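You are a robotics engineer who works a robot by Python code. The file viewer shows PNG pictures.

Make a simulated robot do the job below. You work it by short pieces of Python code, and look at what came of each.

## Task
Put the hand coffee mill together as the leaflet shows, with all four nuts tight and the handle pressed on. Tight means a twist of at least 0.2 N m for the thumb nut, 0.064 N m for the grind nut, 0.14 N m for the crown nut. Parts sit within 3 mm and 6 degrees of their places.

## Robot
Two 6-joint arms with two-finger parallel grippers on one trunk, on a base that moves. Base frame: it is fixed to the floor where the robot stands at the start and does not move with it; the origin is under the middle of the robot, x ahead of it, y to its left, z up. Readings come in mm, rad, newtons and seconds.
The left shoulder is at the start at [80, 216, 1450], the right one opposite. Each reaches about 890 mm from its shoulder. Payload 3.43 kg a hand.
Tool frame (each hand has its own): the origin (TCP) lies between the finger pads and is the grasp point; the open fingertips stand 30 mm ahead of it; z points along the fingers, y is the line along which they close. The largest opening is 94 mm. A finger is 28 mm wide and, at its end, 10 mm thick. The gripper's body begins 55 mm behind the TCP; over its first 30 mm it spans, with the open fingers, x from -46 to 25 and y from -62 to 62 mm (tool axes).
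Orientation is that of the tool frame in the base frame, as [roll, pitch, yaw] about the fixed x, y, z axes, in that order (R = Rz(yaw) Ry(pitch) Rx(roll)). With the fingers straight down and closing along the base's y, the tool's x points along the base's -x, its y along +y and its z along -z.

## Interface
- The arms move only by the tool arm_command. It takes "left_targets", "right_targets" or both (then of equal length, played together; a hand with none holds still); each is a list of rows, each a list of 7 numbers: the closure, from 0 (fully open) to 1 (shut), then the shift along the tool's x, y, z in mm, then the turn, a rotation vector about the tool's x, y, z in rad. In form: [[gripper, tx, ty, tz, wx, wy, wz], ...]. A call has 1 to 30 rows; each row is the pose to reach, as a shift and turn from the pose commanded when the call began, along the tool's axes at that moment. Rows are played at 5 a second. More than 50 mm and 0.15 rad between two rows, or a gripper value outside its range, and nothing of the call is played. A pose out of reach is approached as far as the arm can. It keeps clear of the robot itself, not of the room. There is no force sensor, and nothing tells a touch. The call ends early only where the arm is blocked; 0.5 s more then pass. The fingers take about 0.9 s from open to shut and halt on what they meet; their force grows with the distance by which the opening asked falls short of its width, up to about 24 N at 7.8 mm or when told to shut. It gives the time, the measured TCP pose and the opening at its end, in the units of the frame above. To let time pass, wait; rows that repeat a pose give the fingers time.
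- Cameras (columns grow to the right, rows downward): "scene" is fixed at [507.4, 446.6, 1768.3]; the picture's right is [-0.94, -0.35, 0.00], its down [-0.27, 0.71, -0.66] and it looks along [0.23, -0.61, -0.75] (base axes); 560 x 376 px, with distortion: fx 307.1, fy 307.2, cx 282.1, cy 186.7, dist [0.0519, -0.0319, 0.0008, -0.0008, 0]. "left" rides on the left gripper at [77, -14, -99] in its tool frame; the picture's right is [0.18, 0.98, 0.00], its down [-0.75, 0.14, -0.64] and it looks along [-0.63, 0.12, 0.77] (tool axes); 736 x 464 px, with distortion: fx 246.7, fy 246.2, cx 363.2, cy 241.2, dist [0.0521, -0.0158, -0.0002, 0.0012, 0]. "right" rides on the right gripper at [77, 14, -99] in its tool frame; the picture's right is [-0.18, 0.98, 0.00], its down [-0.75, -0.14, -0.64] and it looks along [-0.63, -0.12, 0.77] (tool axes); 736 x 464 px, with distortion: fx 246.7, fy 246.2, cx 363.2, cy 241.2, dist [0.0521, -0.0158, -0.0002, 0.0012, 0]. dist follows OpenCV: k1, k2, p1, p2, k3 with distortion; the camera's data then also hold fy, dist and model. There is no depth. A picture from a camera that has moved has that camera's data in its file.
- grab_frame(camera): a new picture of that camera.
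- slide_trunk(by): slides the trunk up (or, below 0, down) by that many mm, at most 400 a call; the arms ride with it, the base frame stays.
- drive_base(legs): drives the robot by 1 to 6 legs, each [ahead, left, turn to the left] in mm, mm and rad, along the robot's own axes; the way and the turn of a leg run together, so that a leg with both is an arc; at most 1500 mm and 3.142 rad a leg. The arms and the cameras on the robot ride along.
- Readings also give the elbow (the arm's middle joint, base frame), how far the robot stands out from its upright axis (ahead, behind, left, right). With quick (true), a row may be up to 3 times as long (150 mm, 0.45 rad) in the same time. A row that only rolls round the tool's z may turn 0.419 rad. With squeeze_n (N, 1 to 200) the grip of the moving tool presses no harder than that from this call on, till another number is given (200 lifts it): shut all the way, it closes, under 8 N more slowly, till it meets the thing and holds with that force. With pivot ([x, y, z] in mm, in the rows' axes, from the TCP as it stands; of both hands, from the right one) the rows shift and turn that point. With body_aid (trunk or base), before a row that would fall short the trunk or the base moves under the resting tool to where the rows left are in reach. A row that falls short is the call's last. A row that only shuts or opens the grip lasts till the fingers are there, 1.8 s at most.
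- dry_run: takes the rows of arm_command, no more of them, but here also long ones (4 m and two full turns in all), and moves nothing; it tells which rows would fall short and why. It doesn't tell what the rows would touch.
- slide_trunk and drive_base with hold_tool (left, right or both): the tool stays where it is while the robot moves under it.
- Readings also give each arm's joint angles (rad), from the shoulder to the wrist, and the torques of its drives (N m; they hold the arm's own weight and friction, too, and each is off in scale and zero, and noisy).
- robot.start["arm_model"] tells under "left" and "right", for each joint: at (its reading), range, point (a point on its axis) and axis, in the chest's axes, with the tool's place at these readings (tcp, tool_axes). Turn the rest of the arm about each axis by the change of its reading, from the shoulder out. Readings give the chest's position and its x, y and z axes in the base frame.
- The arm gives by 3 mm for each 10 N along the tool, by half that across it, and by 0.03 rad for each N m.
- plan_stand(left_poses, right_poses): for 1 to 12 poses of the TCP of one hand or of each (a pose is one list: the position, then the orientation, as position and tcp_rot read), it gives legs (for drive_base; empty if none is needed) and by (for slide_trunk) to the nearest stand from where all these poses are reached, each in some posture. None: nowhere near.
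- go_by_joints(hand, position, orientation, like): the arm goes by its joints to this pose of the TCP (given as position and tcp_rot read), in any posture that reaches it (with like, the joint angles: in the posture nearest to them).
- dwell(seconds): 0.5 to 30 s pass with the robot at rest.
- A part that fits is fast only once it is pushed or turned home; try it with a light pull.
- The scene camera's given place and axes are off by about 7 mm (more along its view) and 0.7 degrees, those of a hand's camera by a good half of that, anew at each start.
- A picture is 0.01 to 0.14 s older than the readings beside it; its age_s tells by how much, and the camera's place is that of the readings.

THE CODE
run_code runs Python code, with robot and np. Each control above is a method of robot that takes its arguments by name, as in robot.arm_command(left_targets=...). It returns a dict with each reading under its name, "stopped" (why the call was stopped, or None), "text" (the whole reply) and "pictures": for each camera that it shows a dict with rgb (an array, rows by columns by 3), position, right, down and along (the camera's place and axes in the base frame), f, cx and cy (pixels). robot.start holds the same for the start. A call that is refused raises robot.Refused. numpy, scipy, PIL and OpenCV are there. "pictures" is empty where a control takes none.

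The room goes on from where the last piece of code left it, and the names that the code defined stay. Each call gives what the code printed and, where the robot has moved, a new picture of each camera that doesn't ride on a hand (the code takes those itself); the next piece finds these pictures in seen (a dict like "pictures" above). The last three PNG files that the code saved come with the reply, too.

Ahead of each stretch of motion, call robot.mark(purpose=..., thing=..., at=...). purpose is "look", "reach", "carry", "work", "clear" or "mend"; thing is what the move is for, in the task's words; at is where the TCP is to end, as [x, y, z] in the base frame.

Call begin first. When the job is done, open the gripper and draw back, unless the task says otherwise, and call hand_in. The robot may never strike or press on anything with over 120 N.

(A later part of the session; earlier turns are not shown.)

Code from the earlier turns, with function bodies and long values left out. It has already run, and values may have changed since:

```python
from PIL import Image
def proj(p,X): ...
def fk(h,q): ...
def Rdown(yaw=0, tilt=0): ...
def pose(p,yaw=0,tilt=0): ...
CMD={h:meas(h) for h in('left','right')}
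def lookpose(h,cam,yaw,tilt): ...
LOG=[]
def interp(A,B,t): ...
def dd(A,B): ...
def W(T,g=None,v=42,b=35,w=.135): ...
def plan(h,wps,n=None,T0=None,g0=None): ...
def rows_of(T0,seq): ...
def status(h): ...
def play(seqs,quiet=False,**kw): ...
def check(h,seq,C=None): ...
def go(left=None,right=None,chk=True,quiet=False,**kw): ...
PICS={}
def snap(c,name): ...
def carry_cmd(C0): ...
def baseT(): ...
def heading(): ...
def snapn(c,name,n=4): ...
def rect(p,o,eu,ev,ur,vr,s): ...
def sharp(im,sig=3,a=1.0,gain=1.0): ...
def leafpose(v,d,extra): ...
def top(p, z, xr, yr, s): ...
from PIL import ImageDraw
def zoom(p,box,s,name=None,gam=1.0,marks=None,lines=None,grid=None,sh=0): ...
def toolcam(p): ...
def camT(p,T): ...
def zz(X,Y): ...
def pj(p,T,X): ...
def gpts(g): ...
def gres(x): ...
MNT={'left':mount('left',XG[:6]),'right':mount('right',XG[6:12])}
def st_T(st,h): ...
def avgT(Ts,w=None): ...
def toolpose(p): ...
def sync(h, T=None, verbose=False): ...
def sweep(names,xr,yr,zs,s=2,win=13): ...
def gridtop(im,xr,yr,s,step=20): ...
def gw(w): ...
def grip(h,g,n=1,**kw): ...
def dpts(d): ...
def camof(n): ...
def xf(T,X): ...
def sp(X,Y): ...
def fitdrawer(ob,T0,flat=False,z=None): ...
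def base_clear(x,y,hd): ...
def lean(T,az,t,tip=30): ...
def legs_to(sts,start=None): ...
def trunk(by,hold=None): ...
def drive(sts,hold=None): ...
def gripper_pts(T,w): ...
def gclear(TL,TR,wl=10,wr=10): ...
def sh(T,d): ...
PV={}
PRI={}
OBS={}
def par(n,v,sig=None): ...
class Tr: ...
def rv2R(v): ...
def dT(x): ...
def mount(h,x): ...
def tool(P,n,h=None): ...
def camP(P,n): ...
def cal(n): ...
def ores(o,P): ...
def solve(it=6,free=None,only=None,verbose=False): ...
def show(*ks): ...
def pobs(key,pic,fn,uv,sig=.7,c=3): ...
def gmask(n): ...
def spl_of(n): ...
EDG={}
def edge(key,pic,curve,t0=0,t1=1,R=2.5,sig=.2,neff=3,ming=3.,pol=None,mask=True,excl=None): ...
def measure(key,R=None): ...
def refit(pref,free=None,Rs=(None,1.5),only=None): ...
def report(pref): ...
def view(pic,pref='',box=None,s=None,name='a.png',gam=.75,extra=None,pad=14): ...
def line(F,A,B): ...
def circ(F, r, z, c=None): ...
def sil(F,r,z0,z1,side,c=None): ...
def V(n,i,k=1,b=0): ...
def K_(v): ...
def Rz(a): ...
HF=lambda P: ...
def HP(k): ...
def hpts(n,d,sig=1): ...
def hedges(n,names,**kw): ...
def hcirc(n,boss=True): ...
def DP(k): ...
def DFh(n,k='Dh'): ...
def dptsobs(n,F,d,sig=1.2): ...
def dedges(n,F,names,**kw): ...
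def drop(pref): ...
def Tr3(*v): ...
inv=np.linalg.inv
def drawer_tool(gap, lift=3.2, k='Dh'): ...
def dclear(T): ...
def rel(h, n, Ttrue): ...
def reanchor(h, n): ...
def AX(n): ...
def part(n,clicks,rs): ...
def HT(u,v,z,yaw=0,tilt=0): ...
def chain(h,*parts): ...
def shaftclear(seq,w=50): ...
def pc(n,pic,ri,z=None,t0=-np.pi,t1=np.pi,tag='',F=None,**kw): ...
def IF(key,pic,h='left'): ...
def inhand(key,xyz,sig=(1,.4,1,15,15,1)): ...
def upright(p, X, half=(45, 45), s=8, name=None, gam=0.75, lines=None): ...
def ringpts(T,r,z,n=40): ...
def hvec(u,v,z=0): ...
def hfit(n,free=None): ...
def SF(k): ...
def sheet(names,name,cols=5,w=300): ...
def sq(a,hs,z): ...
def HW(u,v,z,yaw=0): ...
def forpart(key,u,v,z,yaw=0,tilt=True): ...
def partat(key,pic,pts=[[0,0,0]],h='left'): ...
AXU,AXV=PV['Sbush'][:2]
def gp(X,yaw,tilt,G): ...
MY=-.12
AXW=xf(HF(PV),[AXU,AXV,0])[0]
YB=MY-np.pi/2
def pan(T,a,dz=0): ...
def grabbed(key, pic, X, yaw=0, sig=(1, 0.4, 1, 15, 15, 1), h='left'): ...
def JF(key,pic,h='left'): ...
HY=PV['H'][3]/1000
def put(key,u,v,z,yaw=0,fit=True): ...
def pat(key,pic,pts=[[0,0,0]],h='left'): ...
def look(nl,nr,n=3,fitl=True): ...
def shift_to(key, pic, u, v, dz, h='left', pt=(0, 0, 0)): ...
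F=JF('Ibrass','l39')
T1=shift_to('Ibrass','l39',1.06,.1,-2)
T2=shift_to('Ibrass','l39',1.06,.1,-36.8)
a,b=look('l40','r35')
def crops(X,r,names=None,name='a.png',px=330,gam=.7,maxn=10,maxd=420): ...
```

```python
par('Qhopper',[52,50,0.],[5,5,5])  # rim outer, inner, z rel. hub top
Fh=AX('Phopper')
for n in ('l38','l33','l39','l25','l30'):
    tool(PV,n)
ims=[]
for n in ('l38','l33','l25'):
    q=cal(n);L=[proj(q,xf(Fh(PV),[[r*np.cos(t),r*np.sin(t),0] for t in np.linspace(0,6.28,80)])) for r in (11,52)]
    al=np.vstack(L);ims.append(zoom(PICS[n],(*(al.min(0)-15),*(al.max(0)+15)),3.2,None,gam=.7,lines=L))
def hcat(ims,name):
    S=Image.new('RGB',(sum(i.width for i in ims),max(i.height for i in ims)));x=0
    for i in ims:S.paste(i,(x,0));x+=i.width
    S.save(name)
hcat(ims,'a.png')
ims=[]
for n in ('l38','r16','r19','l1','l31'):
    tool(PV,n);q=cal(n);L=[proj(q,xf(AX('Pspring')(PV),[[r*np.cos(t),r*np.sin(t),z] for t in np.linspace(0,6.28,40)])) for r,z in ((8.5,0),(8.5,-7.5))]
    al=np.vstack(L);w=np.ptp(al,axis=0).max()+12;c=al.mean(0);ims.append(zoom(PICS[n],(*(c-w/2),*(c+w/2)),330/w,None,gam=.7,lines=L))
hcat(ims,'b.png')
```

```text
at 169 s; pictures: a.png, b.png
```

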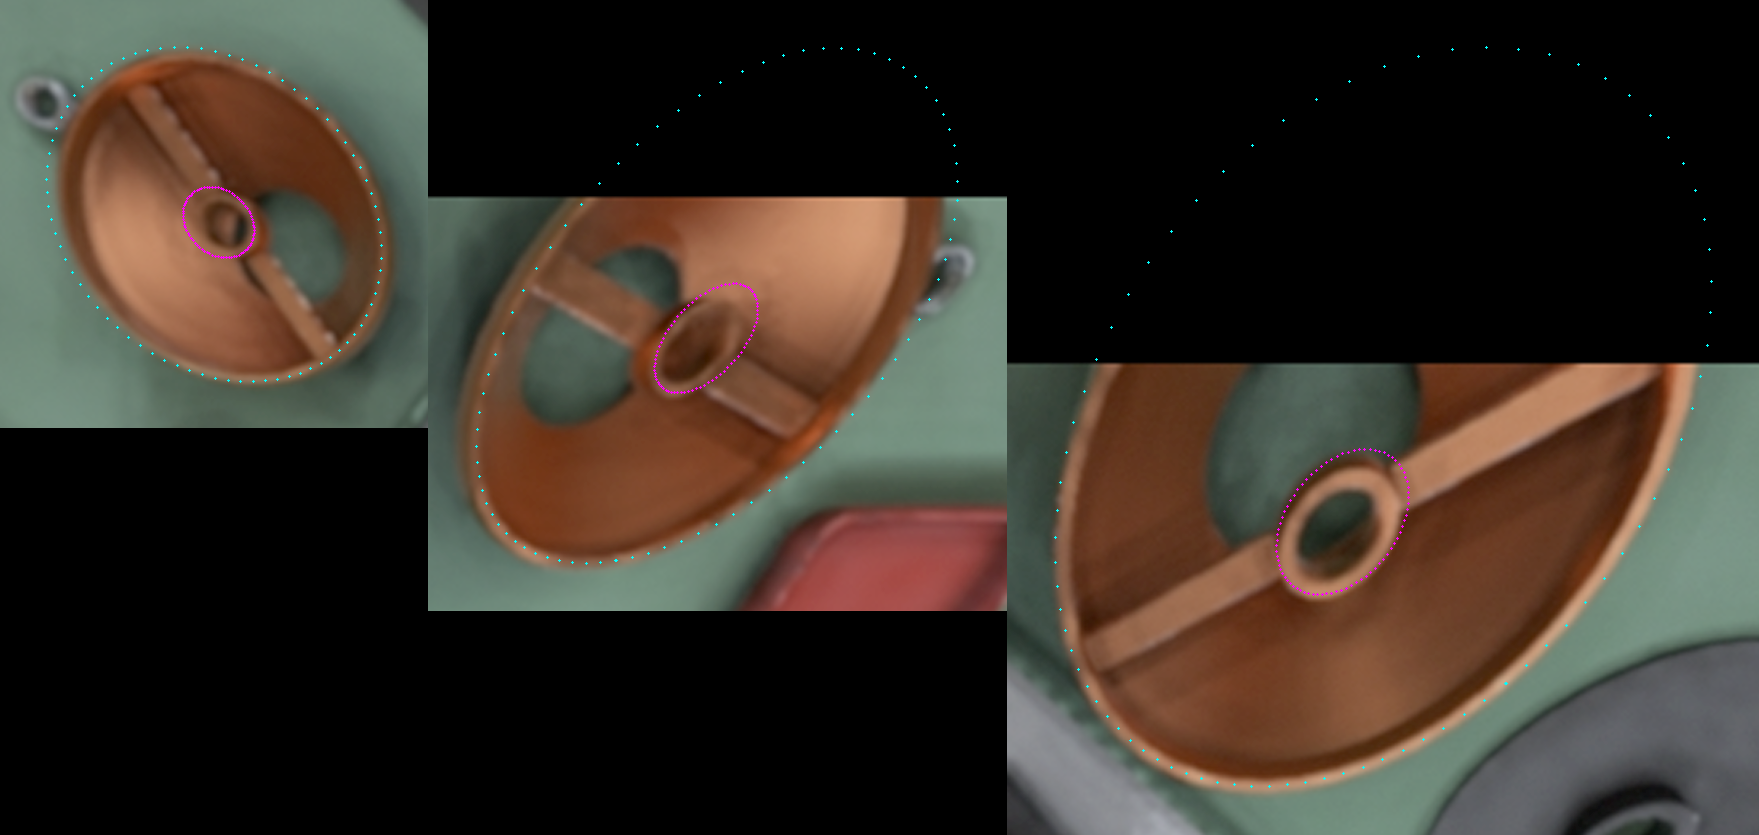

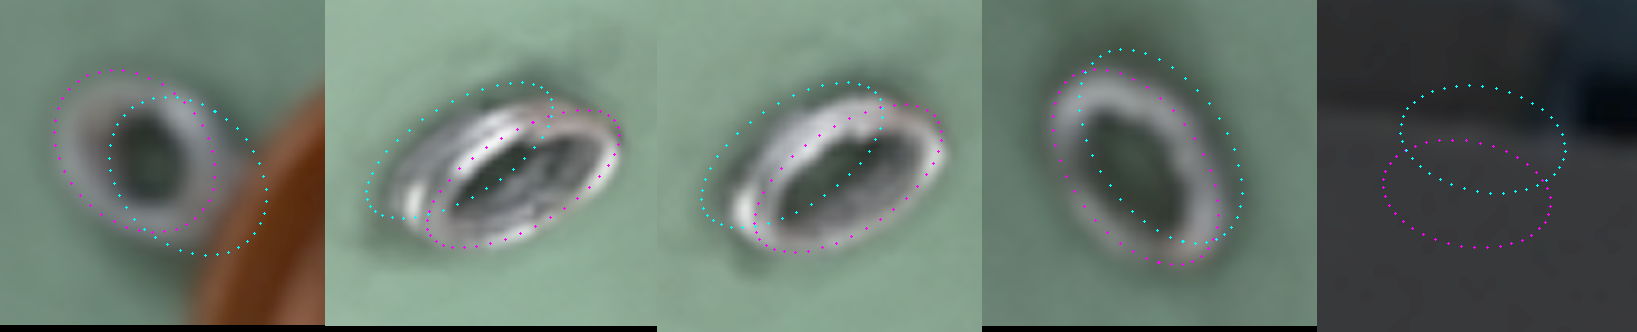

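```python
PV['Phopper']=np.array([725.,-241.,895.]);PRI['Phopper']=(PV['Phopper'].copy(),np.array([5,5,5.]));PV['Rhopper']=np.array([10,7.2]);PRI['Rhopper']=(PV['Rhopper'].copy(),np.array([2,2.]))
for n in ('l38','l33','l39','l25','l30','l40'):
    edge(f'C_hopper_{n}_rim',n,circ(Fh,V('Qhopper',0),V('Qhopper',2)),1.5,4.8,R=4,neff=5)
    if n in('l25','l38','l39','l33'): pc('hopper',n,0,t0=1.5,t1=4.8,R=2.5);pc('hopper',n,1,t0=-1.5,t1=1.5,R=2.5)
refit('C_hopper',free=['Phopper','Rhopper','Qhopper'],Rs=(None,2.5,1.5));show('Phopper','Rhopper','Qhopper');report('C_hopper')
hcat([view(n,'C_hopper',s=3.2,name=None) for n in ('l38','l33','l25')],'a.png')
par('Zspring',[-6.],[2.])
for n in ('l38','l39','r16','r19','l1'):
    tool(PV,n)
    pc('spring',n,0,t0=1.7,t1=4.6,R=2.5);pc('spring',n,0,z=V('Zspring',0),t0=-1.3,t1=1.3,R=2.5,tag='b');pc('spring',n,1,t0=-1.3,t1=1.3,R=2)
refit('C_spring',free=['Pspring','Rspring','Zspring','d_r16r','d_r19r','d_l1l']);show('Pspring','Rspring','Zspring');report('C_spring')
hcat([view(n,'C_spring',s=8,name=None,pad=8) for n in ('l38','l39','r16','r19','l1')],'b.png')
```

```text
Phopper [ 725.21 -239.88  894.36] +- [0.04 0.04 0.14]
Rhopper [9.7  7.77] +- [0.08 0.07]
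Qhopper [52.1  50.    0.26] +- [0.13 5.   0.22]
C_hopper_l38_rim:43 +0.13/0.67 | C_hopper_l38_0:8 -0.30/0.46 | C_hopper_l38_1:15 +0.14/0.16 | C_hopper_l33_rim:34 +0.31/0.84 | C_hopper_l33_0:21 +0.62/0.87 | C_hopper_l33_1:18 -0.23/0.93 | C_hopper_l39_rim:49 -0.20/0.36 | C_hopper_l39_0:28 +0.07/0.60 | C_hopper_l39_1:22 -0.25/0.26 | C_hopper_l25_rim:38 +0.37/0.66 | C_hopper_l25_0:31 -0.03/0.79 | C_hopper_l25_1:26 +0.19/0.69 | C_hopper_l30_rim:22 -0.35/1.17 | C_hopper_l40_rim:6 -0.18/0.14
Pspring [ 725.29 -150.82  858.35] +- [0.08 0.15 0.19]
Rspring [7.64 5.9 ] +- [0.07 0.07]
Zspring [-5.16] +- [0.18]
C_spring_l38_0:13 -0.27/0.36 | C_spring_l38_0b:8 -0.12/0.41 | C_spring_l38_1:9 +0.14/0.07 | C_spring_l39_0:17 +0.59/0.64 | C_spring_r16_0:22 -0.24/0.55 | C_spring_r16_0b:18 +0.12/0.58 | C_spring_r16_1:15 -0.26/0.59 | C_spring_r19_0:18 -0.22/0.69 | C_spring_r19_0b:13 +0.30/0.99 | C_spring_r19_1:12 -0.06/0.36 | C_spring_l1_0:15 -0.01/0.96 | C_spring_l1_0b:15 +0.15/0.28 | C_spring_l1_1:11 -0.02/0.23
at 169 s; pictures: a.png, b.png
```

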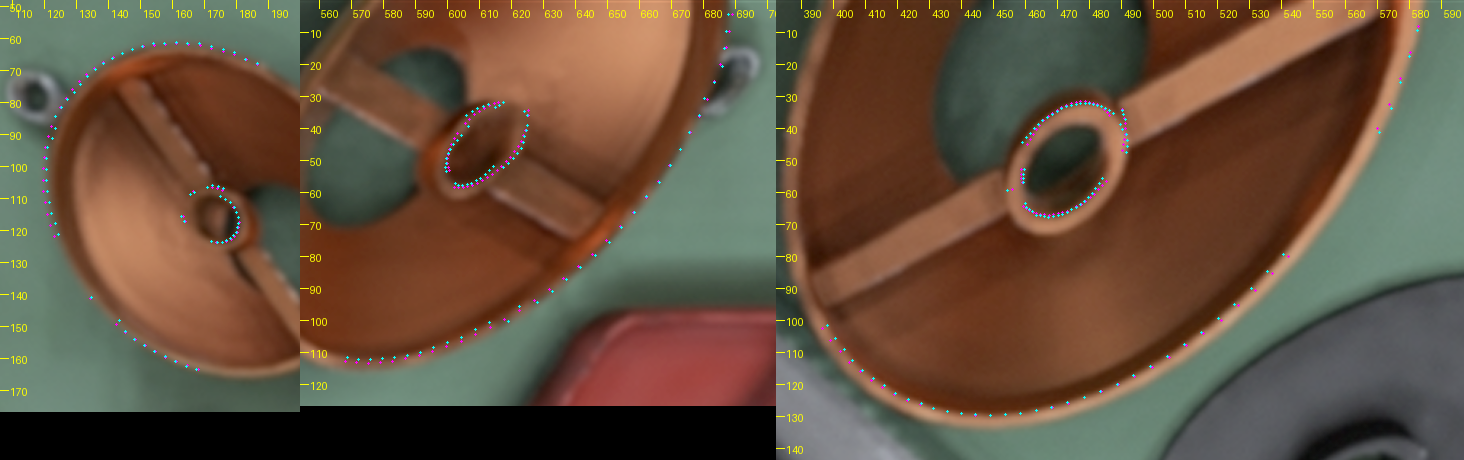

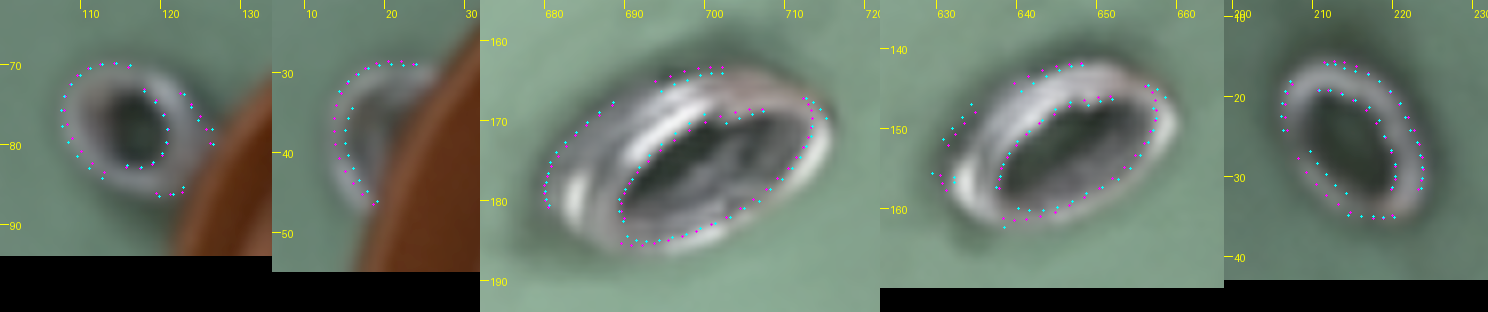

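```python
def gmodel(w,h='left'):
    P=[]
    for s_ in (-1,1):
        for z in np.r_[30:-56:-5]:
            th=10 if z>12 else 21
            for x in np.linspace(-14,14,8):
                for y in (0,th/2,th):
                    if abs(x)==14 or y!=th/2 or z==30: P.append([x,s_*(w/2+y),z])
    for x in np.linspace(-46,25,12):
        for y in np.linspace(-62,62,19): P.append([x,y,-55])
    for z in (-65,-75,-85,-100,-115,-130):
        for y in np.linspace(-62,62,19): P+=[[25,y,z],[-46,y,z]]
        for x in np.linspace(-46,25,8): P+=[[x,62,z],[x,-62,z]]
    M=MNT[h]
    for a in(-20,0,20):
        for b in(-15,0,15):
            for c in(2,-25): P.append(xf(M,[a,b,c])[0])
    return np.array(P,float)
MZ=851.5
OBST={'hopper':(725.2,-239.9,54,894.6),'ring':(726.5,-83.3,24.5,876),'cone':(647,-75.3,15.5,872.6),'nutA':(789.8,-15.9,12.5,870.5),'nutB':(638.7,-135.5,12.5,871),'grind':(624.1,-244,15,862.3),
 'lid':(877.6,-253.7,55,858),'lidhub':(877.6,-253.7,15,865),'carrier':(930.3,-64.4,29,887),'handle':(824.7,-25.6,14,888),'crown':(770.6,90.4,12.5,876),'white':(759.7,50,11,874),'gasket':(737,-4.8,29,861.5),'spring':(725.3,-150.8,8.3,858.3),
 'shaft':(AXW[0],AXW[1],4,934.9+129.5),'studL':(*xf(HF(PV),[0,62,0])[0][:2],3,956),'studR':(*xf(HF(PV),[0,-62,0])[0][:2],3,956),'pin':(808,70,4,885)}
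def oclear(seq,skip=(),h='left',extra=None,w=None,verbose=True):
    best={}
    for i,(T,g) in enumerate(seq):
        M=gmodel(w if w is not None else 94*(1-g),h)
        if extra is not None: M=np.vstack([M,extra])
        P=xf(T,M)
        for k,(x,y,r,z) in OBST.items():
            if k in skip: continue
            dr=np.hypot(P[:,0]-x,P[:,1]-y)-r;dz=P[:,2]-z
            d=np.where((dr<0)&(dz<0),np.maximum(dr,dz),np.hypot(np.maximum(dr,0),np.maximum(dz,0))).min()
            if k not in best or d<best[k][0]: best[k]=(round(float(d),1),i)
        Q=xf(inv(HF(PV)),P);e=np.c_[np.abs(Q[:,0])-65,np.abs(Q[:,1])-80,Q[:,2]];d=np.where(e.max(1)<0,e.max(1),np.linalg.norm(np.maximum(e,0),axis=1)).min()
        if 'housing' not in best or d<best['housing'][0]: best['housing']=(round(float(d),1),i)
    if verbose: print(len(seq),'rows',{k:v for k,v in sorted(best.items(),key=lambda kv:kv[1][0]) if v[0]<25})
    return min(v[0] for v in best.values())
GS=np.array([-8,0,26.3]);TS=-.5
Ts=gp(PV['Pspring'],YB,TS,GS);Th=sh(Ts,[0,3,24])
T0=CMD['left'].copy();Tb=T0@Tr3(0,0,-85)
wl=[W(Tb,v=25,b=20),W(gp([690,-340,1000],-2.4,-.48,GS),b=60),W(sh(Th,[0,0,45]),g=gw(28),b=35),W(Th,g=gw(28),v=18)]
s=chain('left',(gw(35),2),wl);print(check('left',s));oclear(s);oclear([(Ts,gw(26))])
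```

```text
(np.float64(7.734670900349969e-13), 13, array([-0.04,  0.23,  0.  ,  1.29, -0.48, -1.65, -1.32]))
17 rows {'shaft': (5.7, 0), 'housing': (5.8, 1), 'spring': (18.7, 16), 'hopper': (21.2, 16), 'studR': (23.5, 0), 'ring': (23.6, 16)}
1 rows {'spring': (4.7, 0), 'hopper': (7.2, 0), 'ring': (22.0, 0)}
at 169 s; pictures: none, as the robot has not moved
```

```python
robot.mark(purpose='reach',thing='spring',at=[float(x) for x in Ts[:3,3]])
play({'left':s})
a=snapn('left','l41',3);b=snapn('right','r36',4);hfit('r36');tool(PV,'l41')
zoom(a,(0,0,736,464),1.6,'a.png')
upright(cal('r36'),xf(HF(PV),[1,0,65])[0],(25,75),8,'b.png')
crops(PV['Pspring']-[0,0,3],14,names=['l41'],name='c.png',px=700)
```

```text
t 173.4 left p=[ 720.7 -153.1  907.8] dp=[-3.92  0.27 -1.47] dr=[0.27 2.26 2.45] w=27.9 q=[-0.04  0.22  0.    1.3  -0.48 -1.66 -1.32] chest z 1486.1
at 173 s; pictures: scene, a.png, b.png, c.png
```

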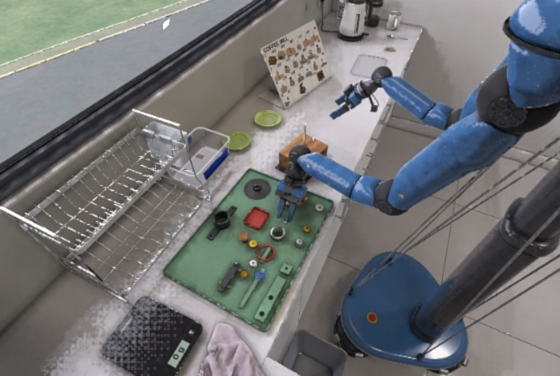

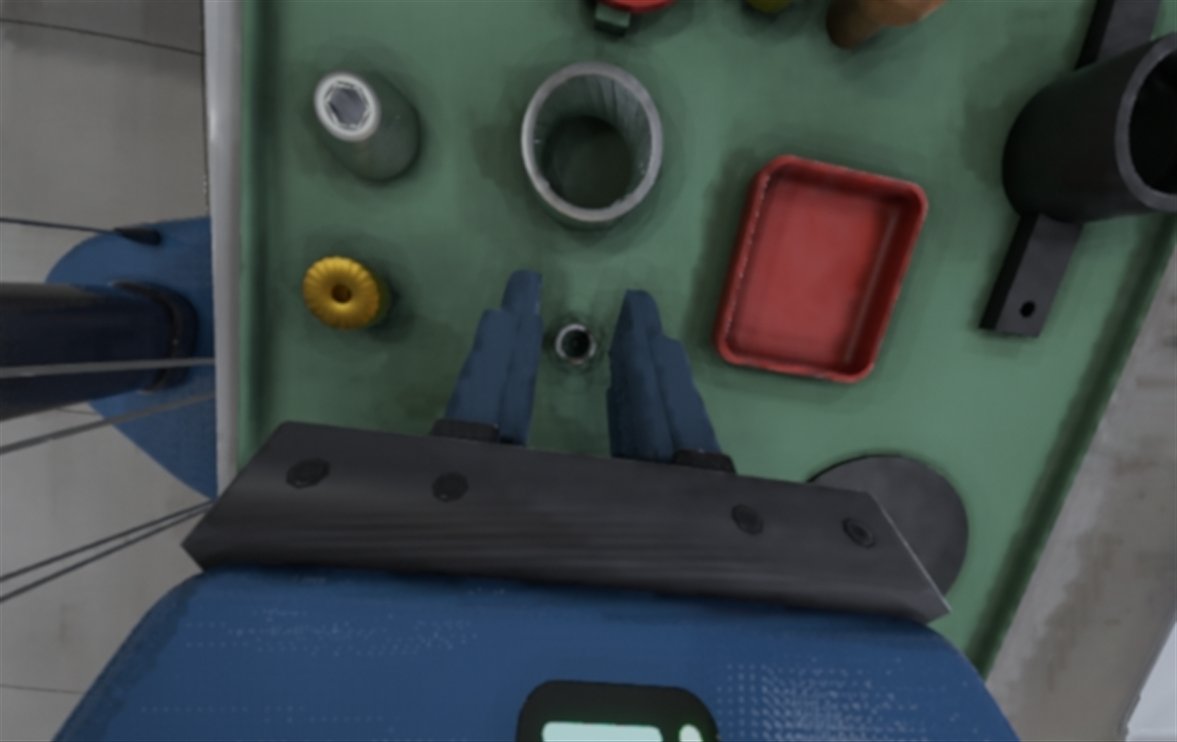

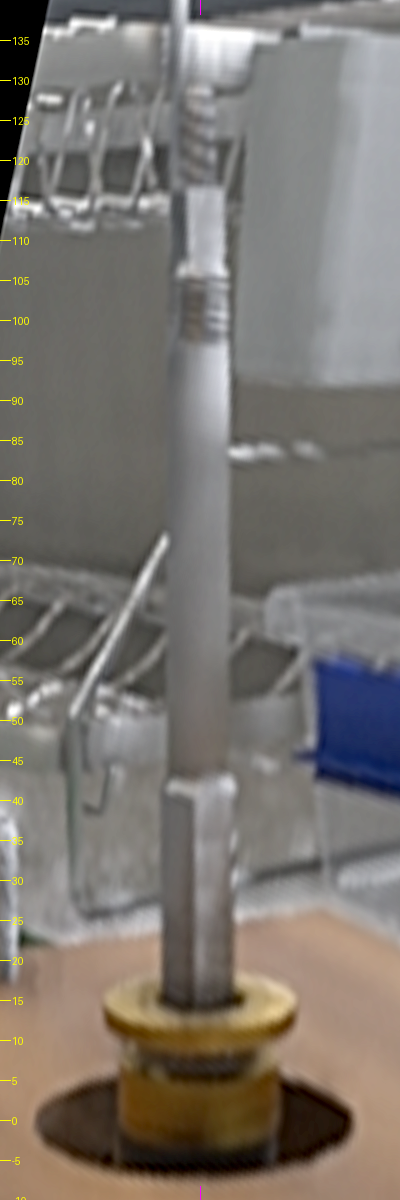

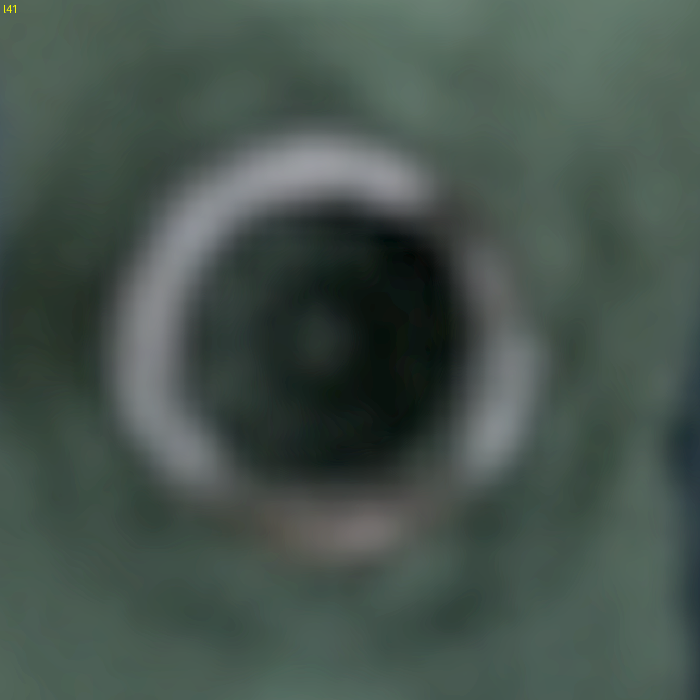

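```python
PV['Rspring']=np.array([8.2,5.8]);PRI['Rspring']=(PV['Rspring'].copy(),np.array([.3,.3]))
for k in [k for k in list(EDG) if k.startswith('C_spring')]: EDG.pop(k);OBS.pop(k,None)
PV['Pspring']=np.array([724.6,-150.9,858.]);PRI['Pspring']=(PV['Pspring'].copy(),np.array([2,2,.7]))
pc('spring','l41',0,z=K_(-.8),R=3,mask=False);pc('spring','l41',1,z=K_(-.8),R=2.5,mask=False)
for n in ('l38','r16','r19','l1'): pc('spring',n,0,z=K_(-.8),t0=1.7,t1=4.6,R=2)
PV['Rring']=np.array([22.,19.]);PRI['Rring']=(PV['Rring'].copy(),np.array([3,3.]));PV['Rcone']=np.array([8.5,5.]);PRI['Rcone']=(PV['Rcone'].copy(),np.array([2,2.]))
ims=[]
for nm,r in (('ring',(22,19)),('cone',(8.5,)),('nutB',(11,3))):
  for n in ('l41','l38'):
    q=cal(n);L=[proj(q,xf(AX('P'+nm)(PV),[[rr*np.cos(t),rr*np.sin(t),0] for t in np.linspace(0,6.28,40)])) for rr in r]
    al=np.vstack(L);w=np.ptp(al,axis=0).max()+24;c=al.mean(0);ims.append(zoom(PICS[n],(*(c-w/2),*(c+w/2)),290/w,None,gam=.7,lines=L))
hcat(ims,'b.png')
im=top(cal('l41'),872.6,(632,662),(-90,-60),24);Image.fromarray((255*(sharp(im,14,.7)/255)**.8).astype(np.uint8)).save('a.png')
```

```text
at 173 s; pictures: b.png, a.png
```

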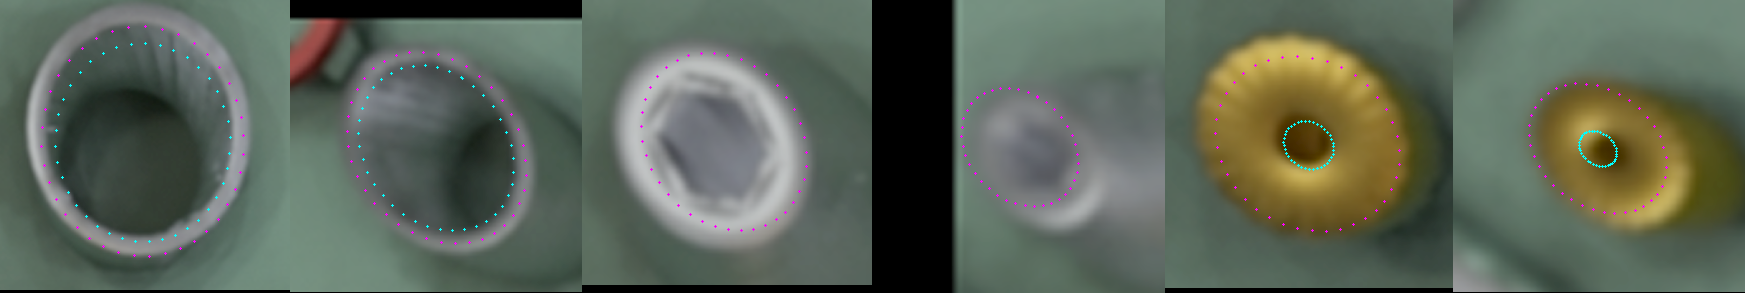

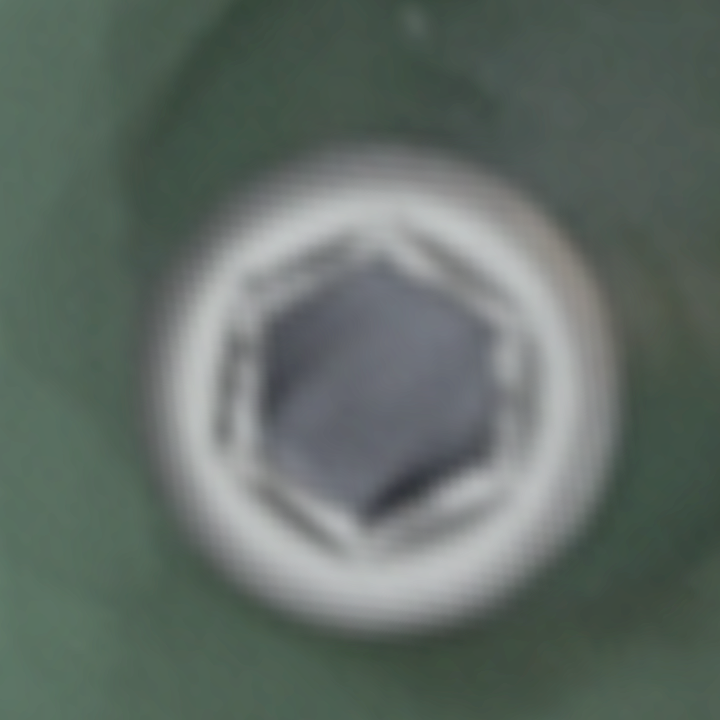

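```python
def setp(k,v,s): par(k,list(v),list(s)) if k not in PV else None;PV[k]=np.array(v,float);PRI[k]=(np.array(v,float),np.array(s,float));[o.pop('keys',None) for o in OBS.values()]
setp('Rring',[24,20.7],[2,2]);setp('Pring',[726.3,-82.8,876.5],[3,3,3]);setp('Rcone',[10,5],[2,2]);setp('Pcone',[646.6,-75.6,873],[3,3,3]);setp('RnutB',[12.3,3],[2,1]);setp('PnutB',[638,-135,871.3],[3,3,3])
pc('ring','l41',0,R=4,t0=1.2,t1=5.1);pc('ring','l41',1,R=4);pc('ring','l38',0,R=3,t0=1.5,t1=4.8);pc('ring','l38',1,R=3,t0=-1.5,t1=1.5)
for n in ('r16','r19'): pc('ring',n,0,R=3,t0=1.5,t1=4.8);pc('ring',n,1,R=3,t0=-1.5,t1=1.5)
pc('cone','l41',0,R=3);
for n in ('l31','l32','l38'): pc('cone',n,0,R=2.5);pc('nutB',n,0,R=2.5,t0=1.5,t1=4.8);pc('nutB',n,1,R=2)
pc('nutB','l41',0,R=3,t0=1.5,t1=4.8);pc('nutB','l41',1,R=2)
refit(('C_spring','C_ring','C_cone','C_nutB'),free=['Pspring','Rspring','Pring','Rring','Pcone','Rcone','PnutB','RnutB','d_l41l','d_r16r','d_r19r','d_l1l'],Rs=(None,2,1.5))
show('Pspring','Rspring','Pring','Rring','Pcone','Rcone','PnutB','RnutB','d_l41l');report('C_spring');report('C_ring');report('C_cone');report('C_nutB')
hcat([view('l41','C_spring',s=9,name=None,pad=6),view('l41','C_ring',s=4,name=None,pad=6),view('l41','C_cone',s=7,name=None,pad=6),view('l41','C_nutB',s=7,name=None,pad=6)],'a.png')
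hcat([view('l32','C_cone',s=9,name=None,pad=16),view('l32','C_nutB',s=9,name=None,pad=12),view('r16','C_ring',s=4,name=None,pad=26)],'b.png')
```

```text
Pspring [ 725.08 -151.44  858.71] +- [0.09 0.11 0.17]
Rspring [8.35 6.13] +- [0.06 0.07]
Pring [726.25 -82.31 875.71] +- [0.08 0.11 0.14]
Rring [23.97 20.43] +- [0.05 0.05]
Pcone [646.73 -76.6  871.6 ] +- [0.09 0.1  0.12]
Rcone [10.09  5.  ] +- [0.07 2.  ]
PnutB [ 639.01 -136.29  870.08] +- [0.06 0.06 0.08]
RnutB [12.59  3.03] +- [0.06 0.05]
d_l41l [-1.1   1.21  0.2   1.61  0.79 -3.38] +- [0.12 0.11 0.16 1.37 1.41 0.99]
C_spring_l41_0:49 -0.11/0.43 | C_spring_l41_1:37 -0.04/0.37 | C_spring_l38_0:15 -0.16/0.21 | C_spring_r16_0:24 +0.01/0.50 | C_spring_r19_0:20 +0.20/0.52 | C_spring_l1_0:17 +0.17/0.66
C_ring_l41_0:50 +0.03/0.35 | C_ring_l41_1:47 +0.20/0.37 | C_ring_l38_0:40 +0.10/0.46 | C_ring_l38_1:41 -0.04/0.23 | C_ring_r16_0:43 -0.06/0.41 | C_ring_r16_1:48 -0.10/0.39 | C_ring_r19_0:50 -0.15/0.47 | C_ring_r19_1:46 -0.04/0.35
C_cone_l41_0:31 +0.13/0.50 | C_cone_l31_0:11 -0.00/0.25 | C_cone_l32_0:42 -0.13/0.29 | C_cone_l38_0:29 -0.16/0.66
C_nutB_l31_0:17 -0.06/0.25 | C_nutB_l31_1:11 +0.34/0.09 | C_nutB_l32_0:24 -0.15/0.22 | C_nutB_l32_1:11 +0.24/0.13 | C_nutB_l38_0:26 +0.13/0.17 | C_nutB_l38_1:11 -0.02/0.14 | C_nutB_l41_0:50 +0.01/0.34 | C_nutB_l41_1:23 -0.70/0.37
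at 173 s; pictures: a.png, b.png
```

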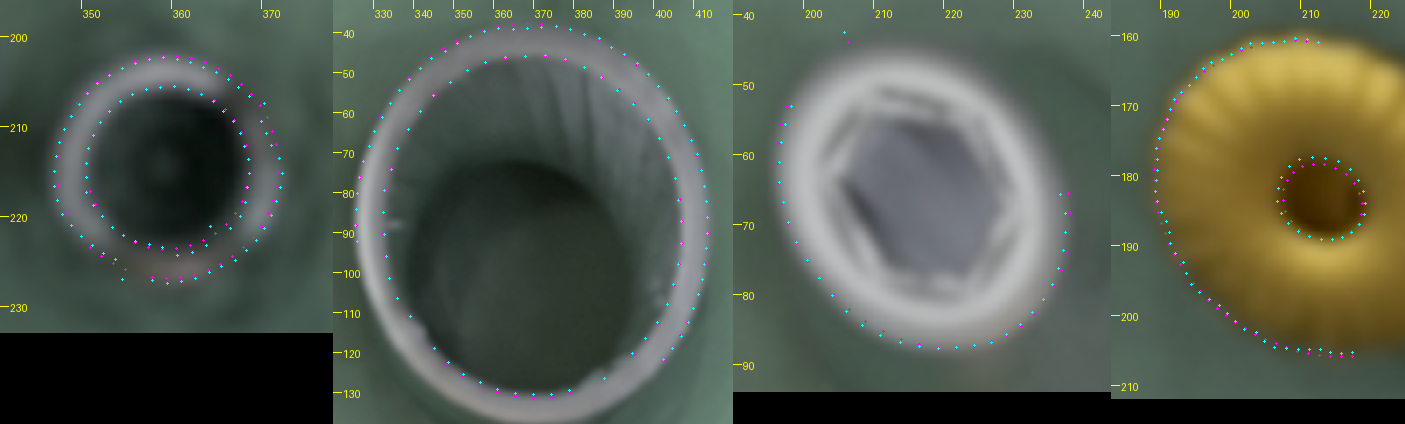

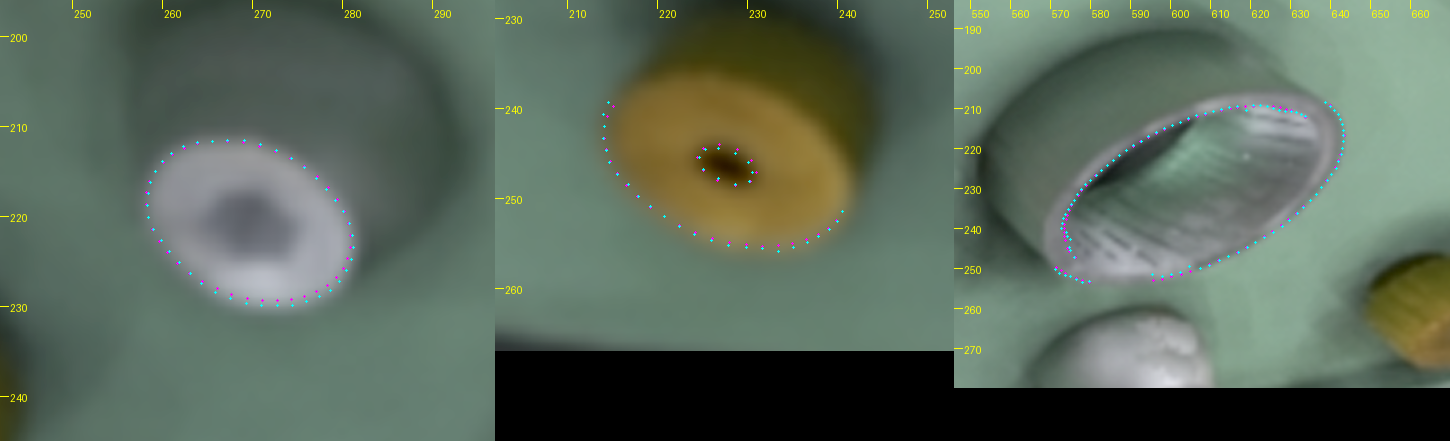

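```python
reanchor('left','l41')
Xs=PV['Pspring'].copy();Xs[2]=858.0;Ts=gp(Xs,YB,TS,GS)
play({'left':chain('left',[W(sh(Ts,[0,0,6]),g=gw(27),v=12,b=3),W(Ts,g=gw(26),v=5)],(1.0,1))})
a=snapn('left','l42',3);tool(PV,'l42')
pc('spring','l42',0,z=K_(-.8),R=3,mask=False);pc('spring','l42',1,z=K_(-.8),R=2.5,mask=False)
pc('ring','l42',0,R=4,t0=1.2,t1=5.1);pc('ring','l42',1,R=4);pc('cone','l42',0,R=3);pc('nutB','l42',0,R=3,t0=1.5,t1=4.8)
refit(('C_ring_l42','C_cone_l42','C_nutB_l42'),free=['d_l42l'],only=lambda k:'spring' not in k);show('d_l42l');report('C_spring_l42')
print(xf(inv(tool(PV,'l42')),PV['Pspring']))
view('l42','C_spring',name='a.png',pad=30)
```

```text
t 175.0 left p=[ 722.3 -158.4  887.4] dp=[-2.11 -1.41  2.48] dr=[-2.15 -1.15 -3.56] w=14.7 q=[-0.05  0.24  0.    1.21 -0.48 -1.59 -1.28] chest z 1485.1
d_l42l [-1.11  0.86 -0.41  0.09  1.31 -2.59] +- [0.09 0.08 0.12 1.31 1.3  0.69]
C_spring_l42_0:36 +0.18/1.91 | C_spring_l42_1:38 -0.17/2.33
[[-7.08  0.96 27.39]]
at 175 s; pictures: scene, a.png
```

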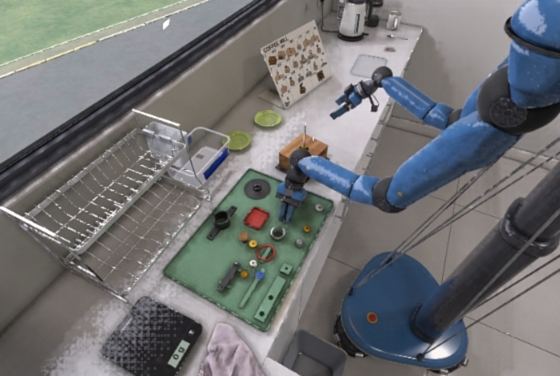

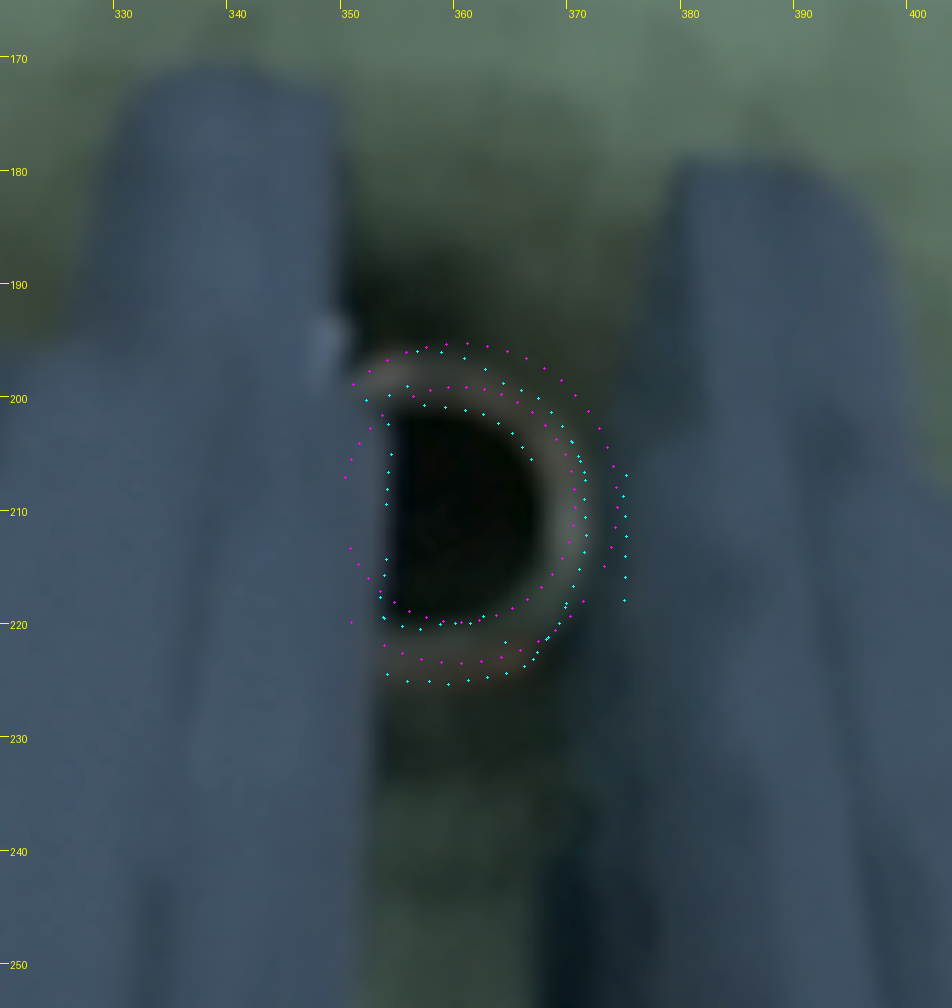

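```python
grabbed('Ispring','l42',xf(tool(PV,'l42'),[-7.6,0,27.3])[0],MY,sig=(.7,.5,1,40,40,1))
T0=CMD['left'].copy();reanchor('left','l42');T0=CMD['left'].copy()
yw=MY+(-2.75-YB)-HY
wl=[W(sh(T0,[0,4,55]),v=16,b=20),W(gp([735,-290,1050],-2.3,TS,GS),b=70),W(put('Ispring',AXU,AXV+40,154,yw+.05),b=20),W(put('Ispring',AXU,AXV,152,yw),b=6,v=25),W(put('Ispring',AXU,AXV,140,yw),v=7)]
s=plan('left',wl);print(len(s),check('left',s));oclear(s,skip=('spring',),w=15)
robot.mark(purpose='carry',thing='spring',at=[float(x) for x in put('Ispring',AXU,AXV,20.5,yw)[:3,3]])
go(left=wl)
a,b=look('l43','r37');hfit('r37');hfit('l43');pat('Ispring','l43')
zoom(a,(320,170,400,250),10,'a.png',gam=.7)
upright(cal('r37'),xf(HF(PV),[1,0,130])[0],(25,20),16,'b.png',lines=[xf(JF('Ispring','l43')(PV),[[8.3*np.cos(t),8.3*np.sin(t),0] for t in np.linspace(0,6.28,40)])])
```

```text
16 (np.float64(4.605600576360256e-11), 14, array([-0.52,  0.56,  0.  ,  1.39, -0.48, -1.76, -2.03]))
16 rows {'shaft': (6.9, 15), 'hopper': (9.8, 0), 'ring': (23.1, 0)}
t 178.7 left p=[ 749.4 -453.  1104.8] dp=[-0.84  0.66  2.31] dr=[-0.95  0.5  -2.95] w=14.7 q=[-0.52  0.55  0.    1.42 -0.48 -1.77 -2.04] chest z 1485.8
Ispring l43 [[0.73, 0.82, 142.47]] tilt [-1.  2.] yaw -0.855
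at 179 s; pictures: scene, a.png, b.png
```

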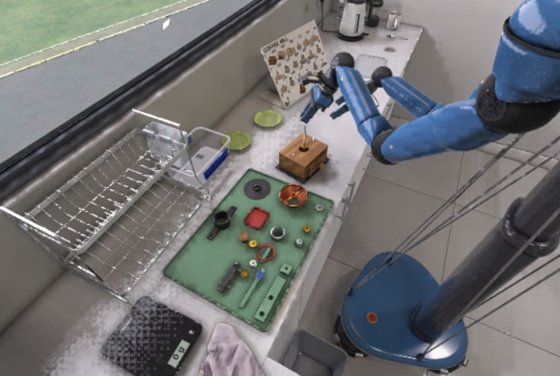

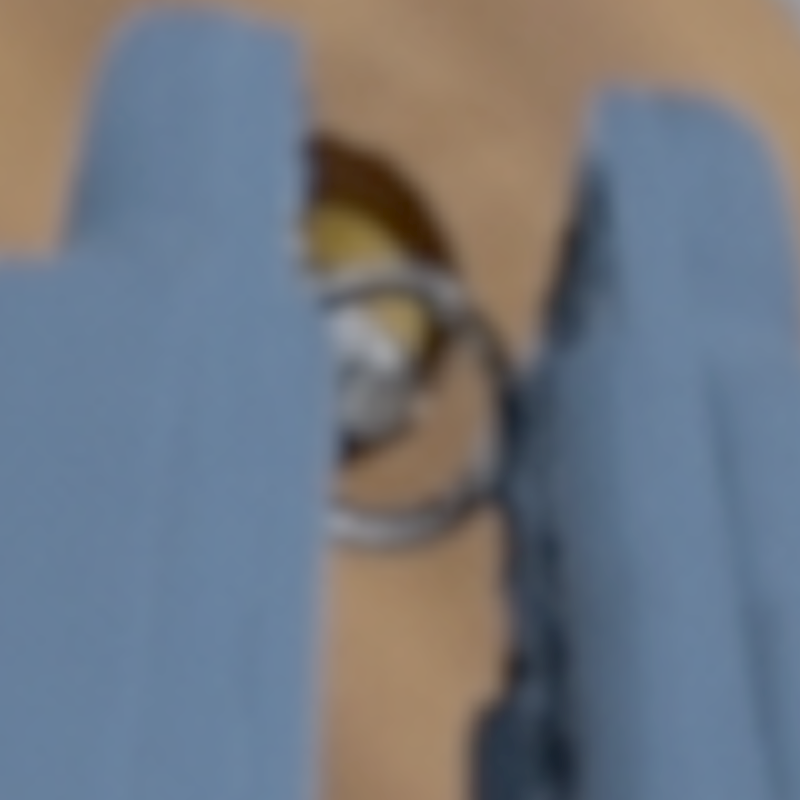

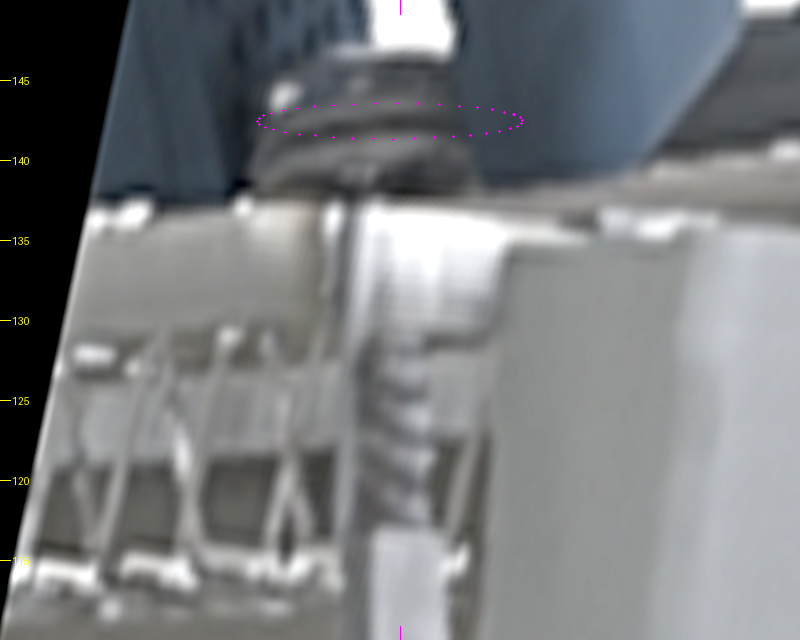

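```python
MZ=852.3
F=JF('Ispring','l43');PV['Ispring'][2]=2.6;PRI['Ispring']=(PV['Ispring'].copy(),np.array([1,.5,.4,10,10,1]))
pc('spring','l43',0,F=F,z=K_(-.8),R=2.5,mask=False,excl=None);pc('spring','l43',1,F=F,z=K_(-.8),R=2.5,mask=False)
for k in ('C_spring_l43_0','C_spring_l43_1'): EDG[k]['excl']=None
refit('C_spring_l43',free=['Ispring']);show('Ispring');report('C_spring_l43');pat('Ispring','l43')
view('l43','C_spring',name='a.png',extra=[circ(SF('Stop'),V('Rtop',0),K_(0))(PV,camP(PV,'l43'),np.linspace(0,6.2,16))])
```

```text
Ispring [-0.28 -0.22  2.65 -0.88 -0.09  0.  ] +- [0.11 0.08 0.39 9.93 9.99 1.  ]
C_spring_l43_0:34 +0.06/0.67 | C_spring_l43_1:31 -0.08/0.63
Ispring l43 [[0.37, 0.89, 145.12]] tilt [-0.  2.] yaw -0.855
at 179 s; pictures: a.png
```

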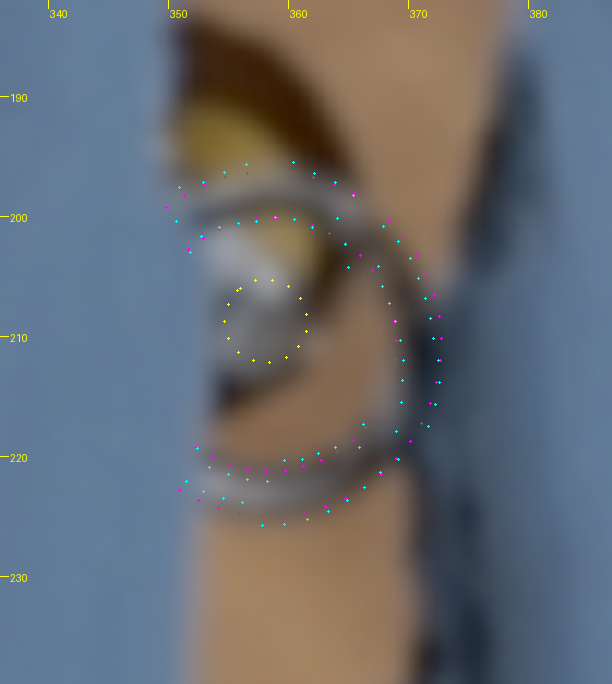

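```python
reanchor('left','l43')
T1=shift_to('Ispring','l43',.7,.2,-8);T2=shift_to('Ispring','l43',-.2,0,-90)
go(left=[W(T1,v=5,b=2),W(interp(T1,T2,.4),v=9),W(T2,v=14)])
a,b=look('l44','r38');hfit('r38');hfit('l44');pat('Ispring','l44')
zoom(a,(310,160,410,270),8,'a.png',gam=.7)
upright(cal('r38'),xf(HF(PV),[1,0,48])[0],(25,20),16,'b.png',lines=[xf(JF('Ispring','l44')(PV),[[8.3*np.cos(t),8.3*np.sin(t),z] for t in np.linspace(0,6.28,40) for z in (0,-7)])])
```

```text
t 181.2 left p=[ 748.6 -452.8 1014.6] dp=[-0.73  0.64 -0.37] dr=[-0.93 -0.08 -1.1 ] w=14.7 q=[-0.52  0.51  0.    1.2  -0.47 -1.54 -1.92] chest z 1485.8
Ispring l44 [[-0.33, 0.48, 54.66]] tilt [0. 3.] yaw -0.855
at 181 s; pictures: scene, a.png, b.png
```

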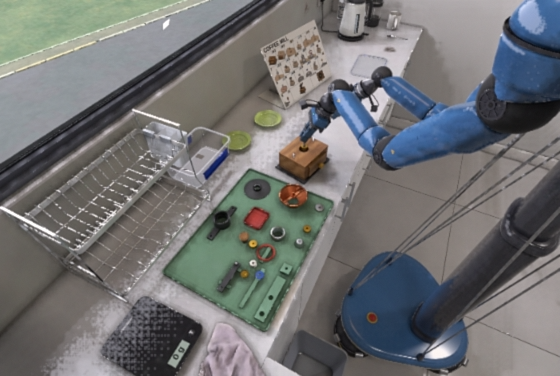

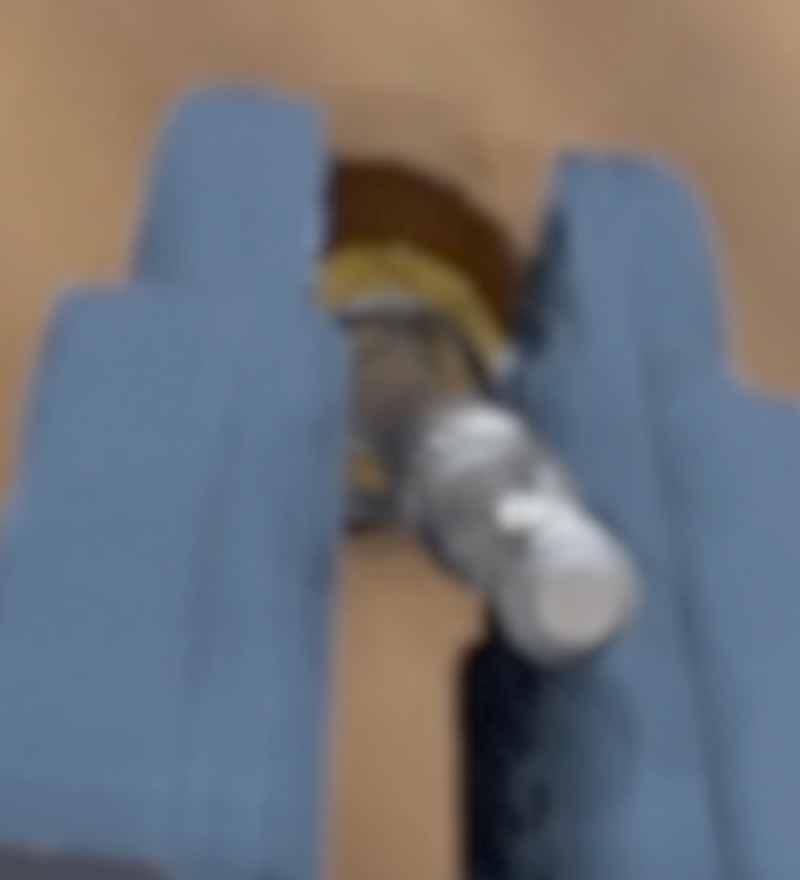

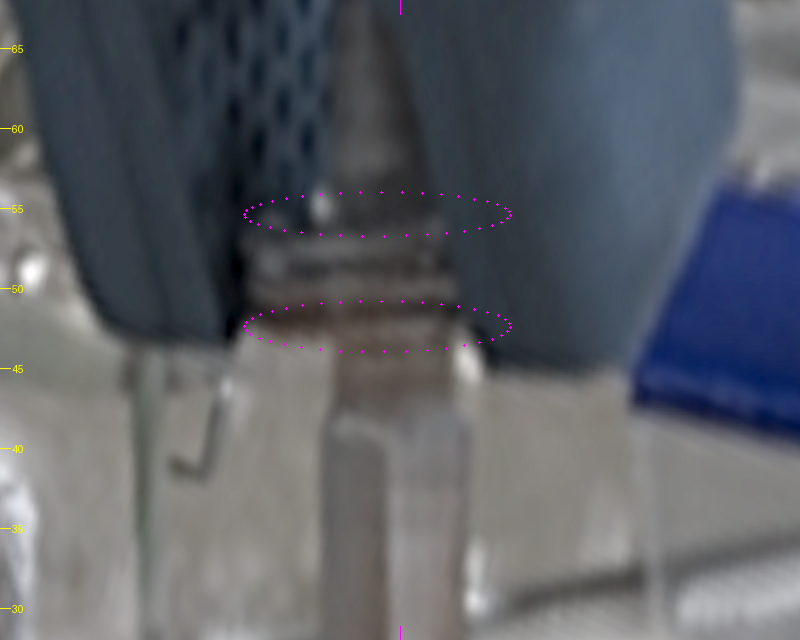

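```python
reanchor('left','l44')
T1=shift_to('Ispring','l44',.85,.15,-2);T2=shift_to('Ispring','l44',.85,.15,-32.4)
go(left=[W(T1,v=2.5,b=1),W(sh(T1,[0,0,-9]),v=4),W(T2,v=7)])
a,b=look('l45','r39');hfit('r39');hfit('l45');pat('Ispring','l45')
upright(cal('r39'),xf(HF(PV),[1,0,22])[0],(25,25),16,'b.png',lines=[xf(JF('Ispring','l45')(PV),[[8.3*np.cos(t),8.3*np.sin(t),z] for t in np.linspace(0,6.28,40) for z in (0,-7)])])
```

```text
t 183.2 left p=[ 750.2 -454.   983.6] dp=[-0.17 -0.38  1.49] dr=[ 0.24 -2.08  1.  ] w=14.7 q=[-0.52  0.52  0.    1.09 -0.47 -1.45 -1.87] chest z 1485.5
Ispring l45 [[1.19, -0.74, 24.54]] tilt [-2.  2.] yaw -0.854
at 183 s; pictures: scene, b.png
```

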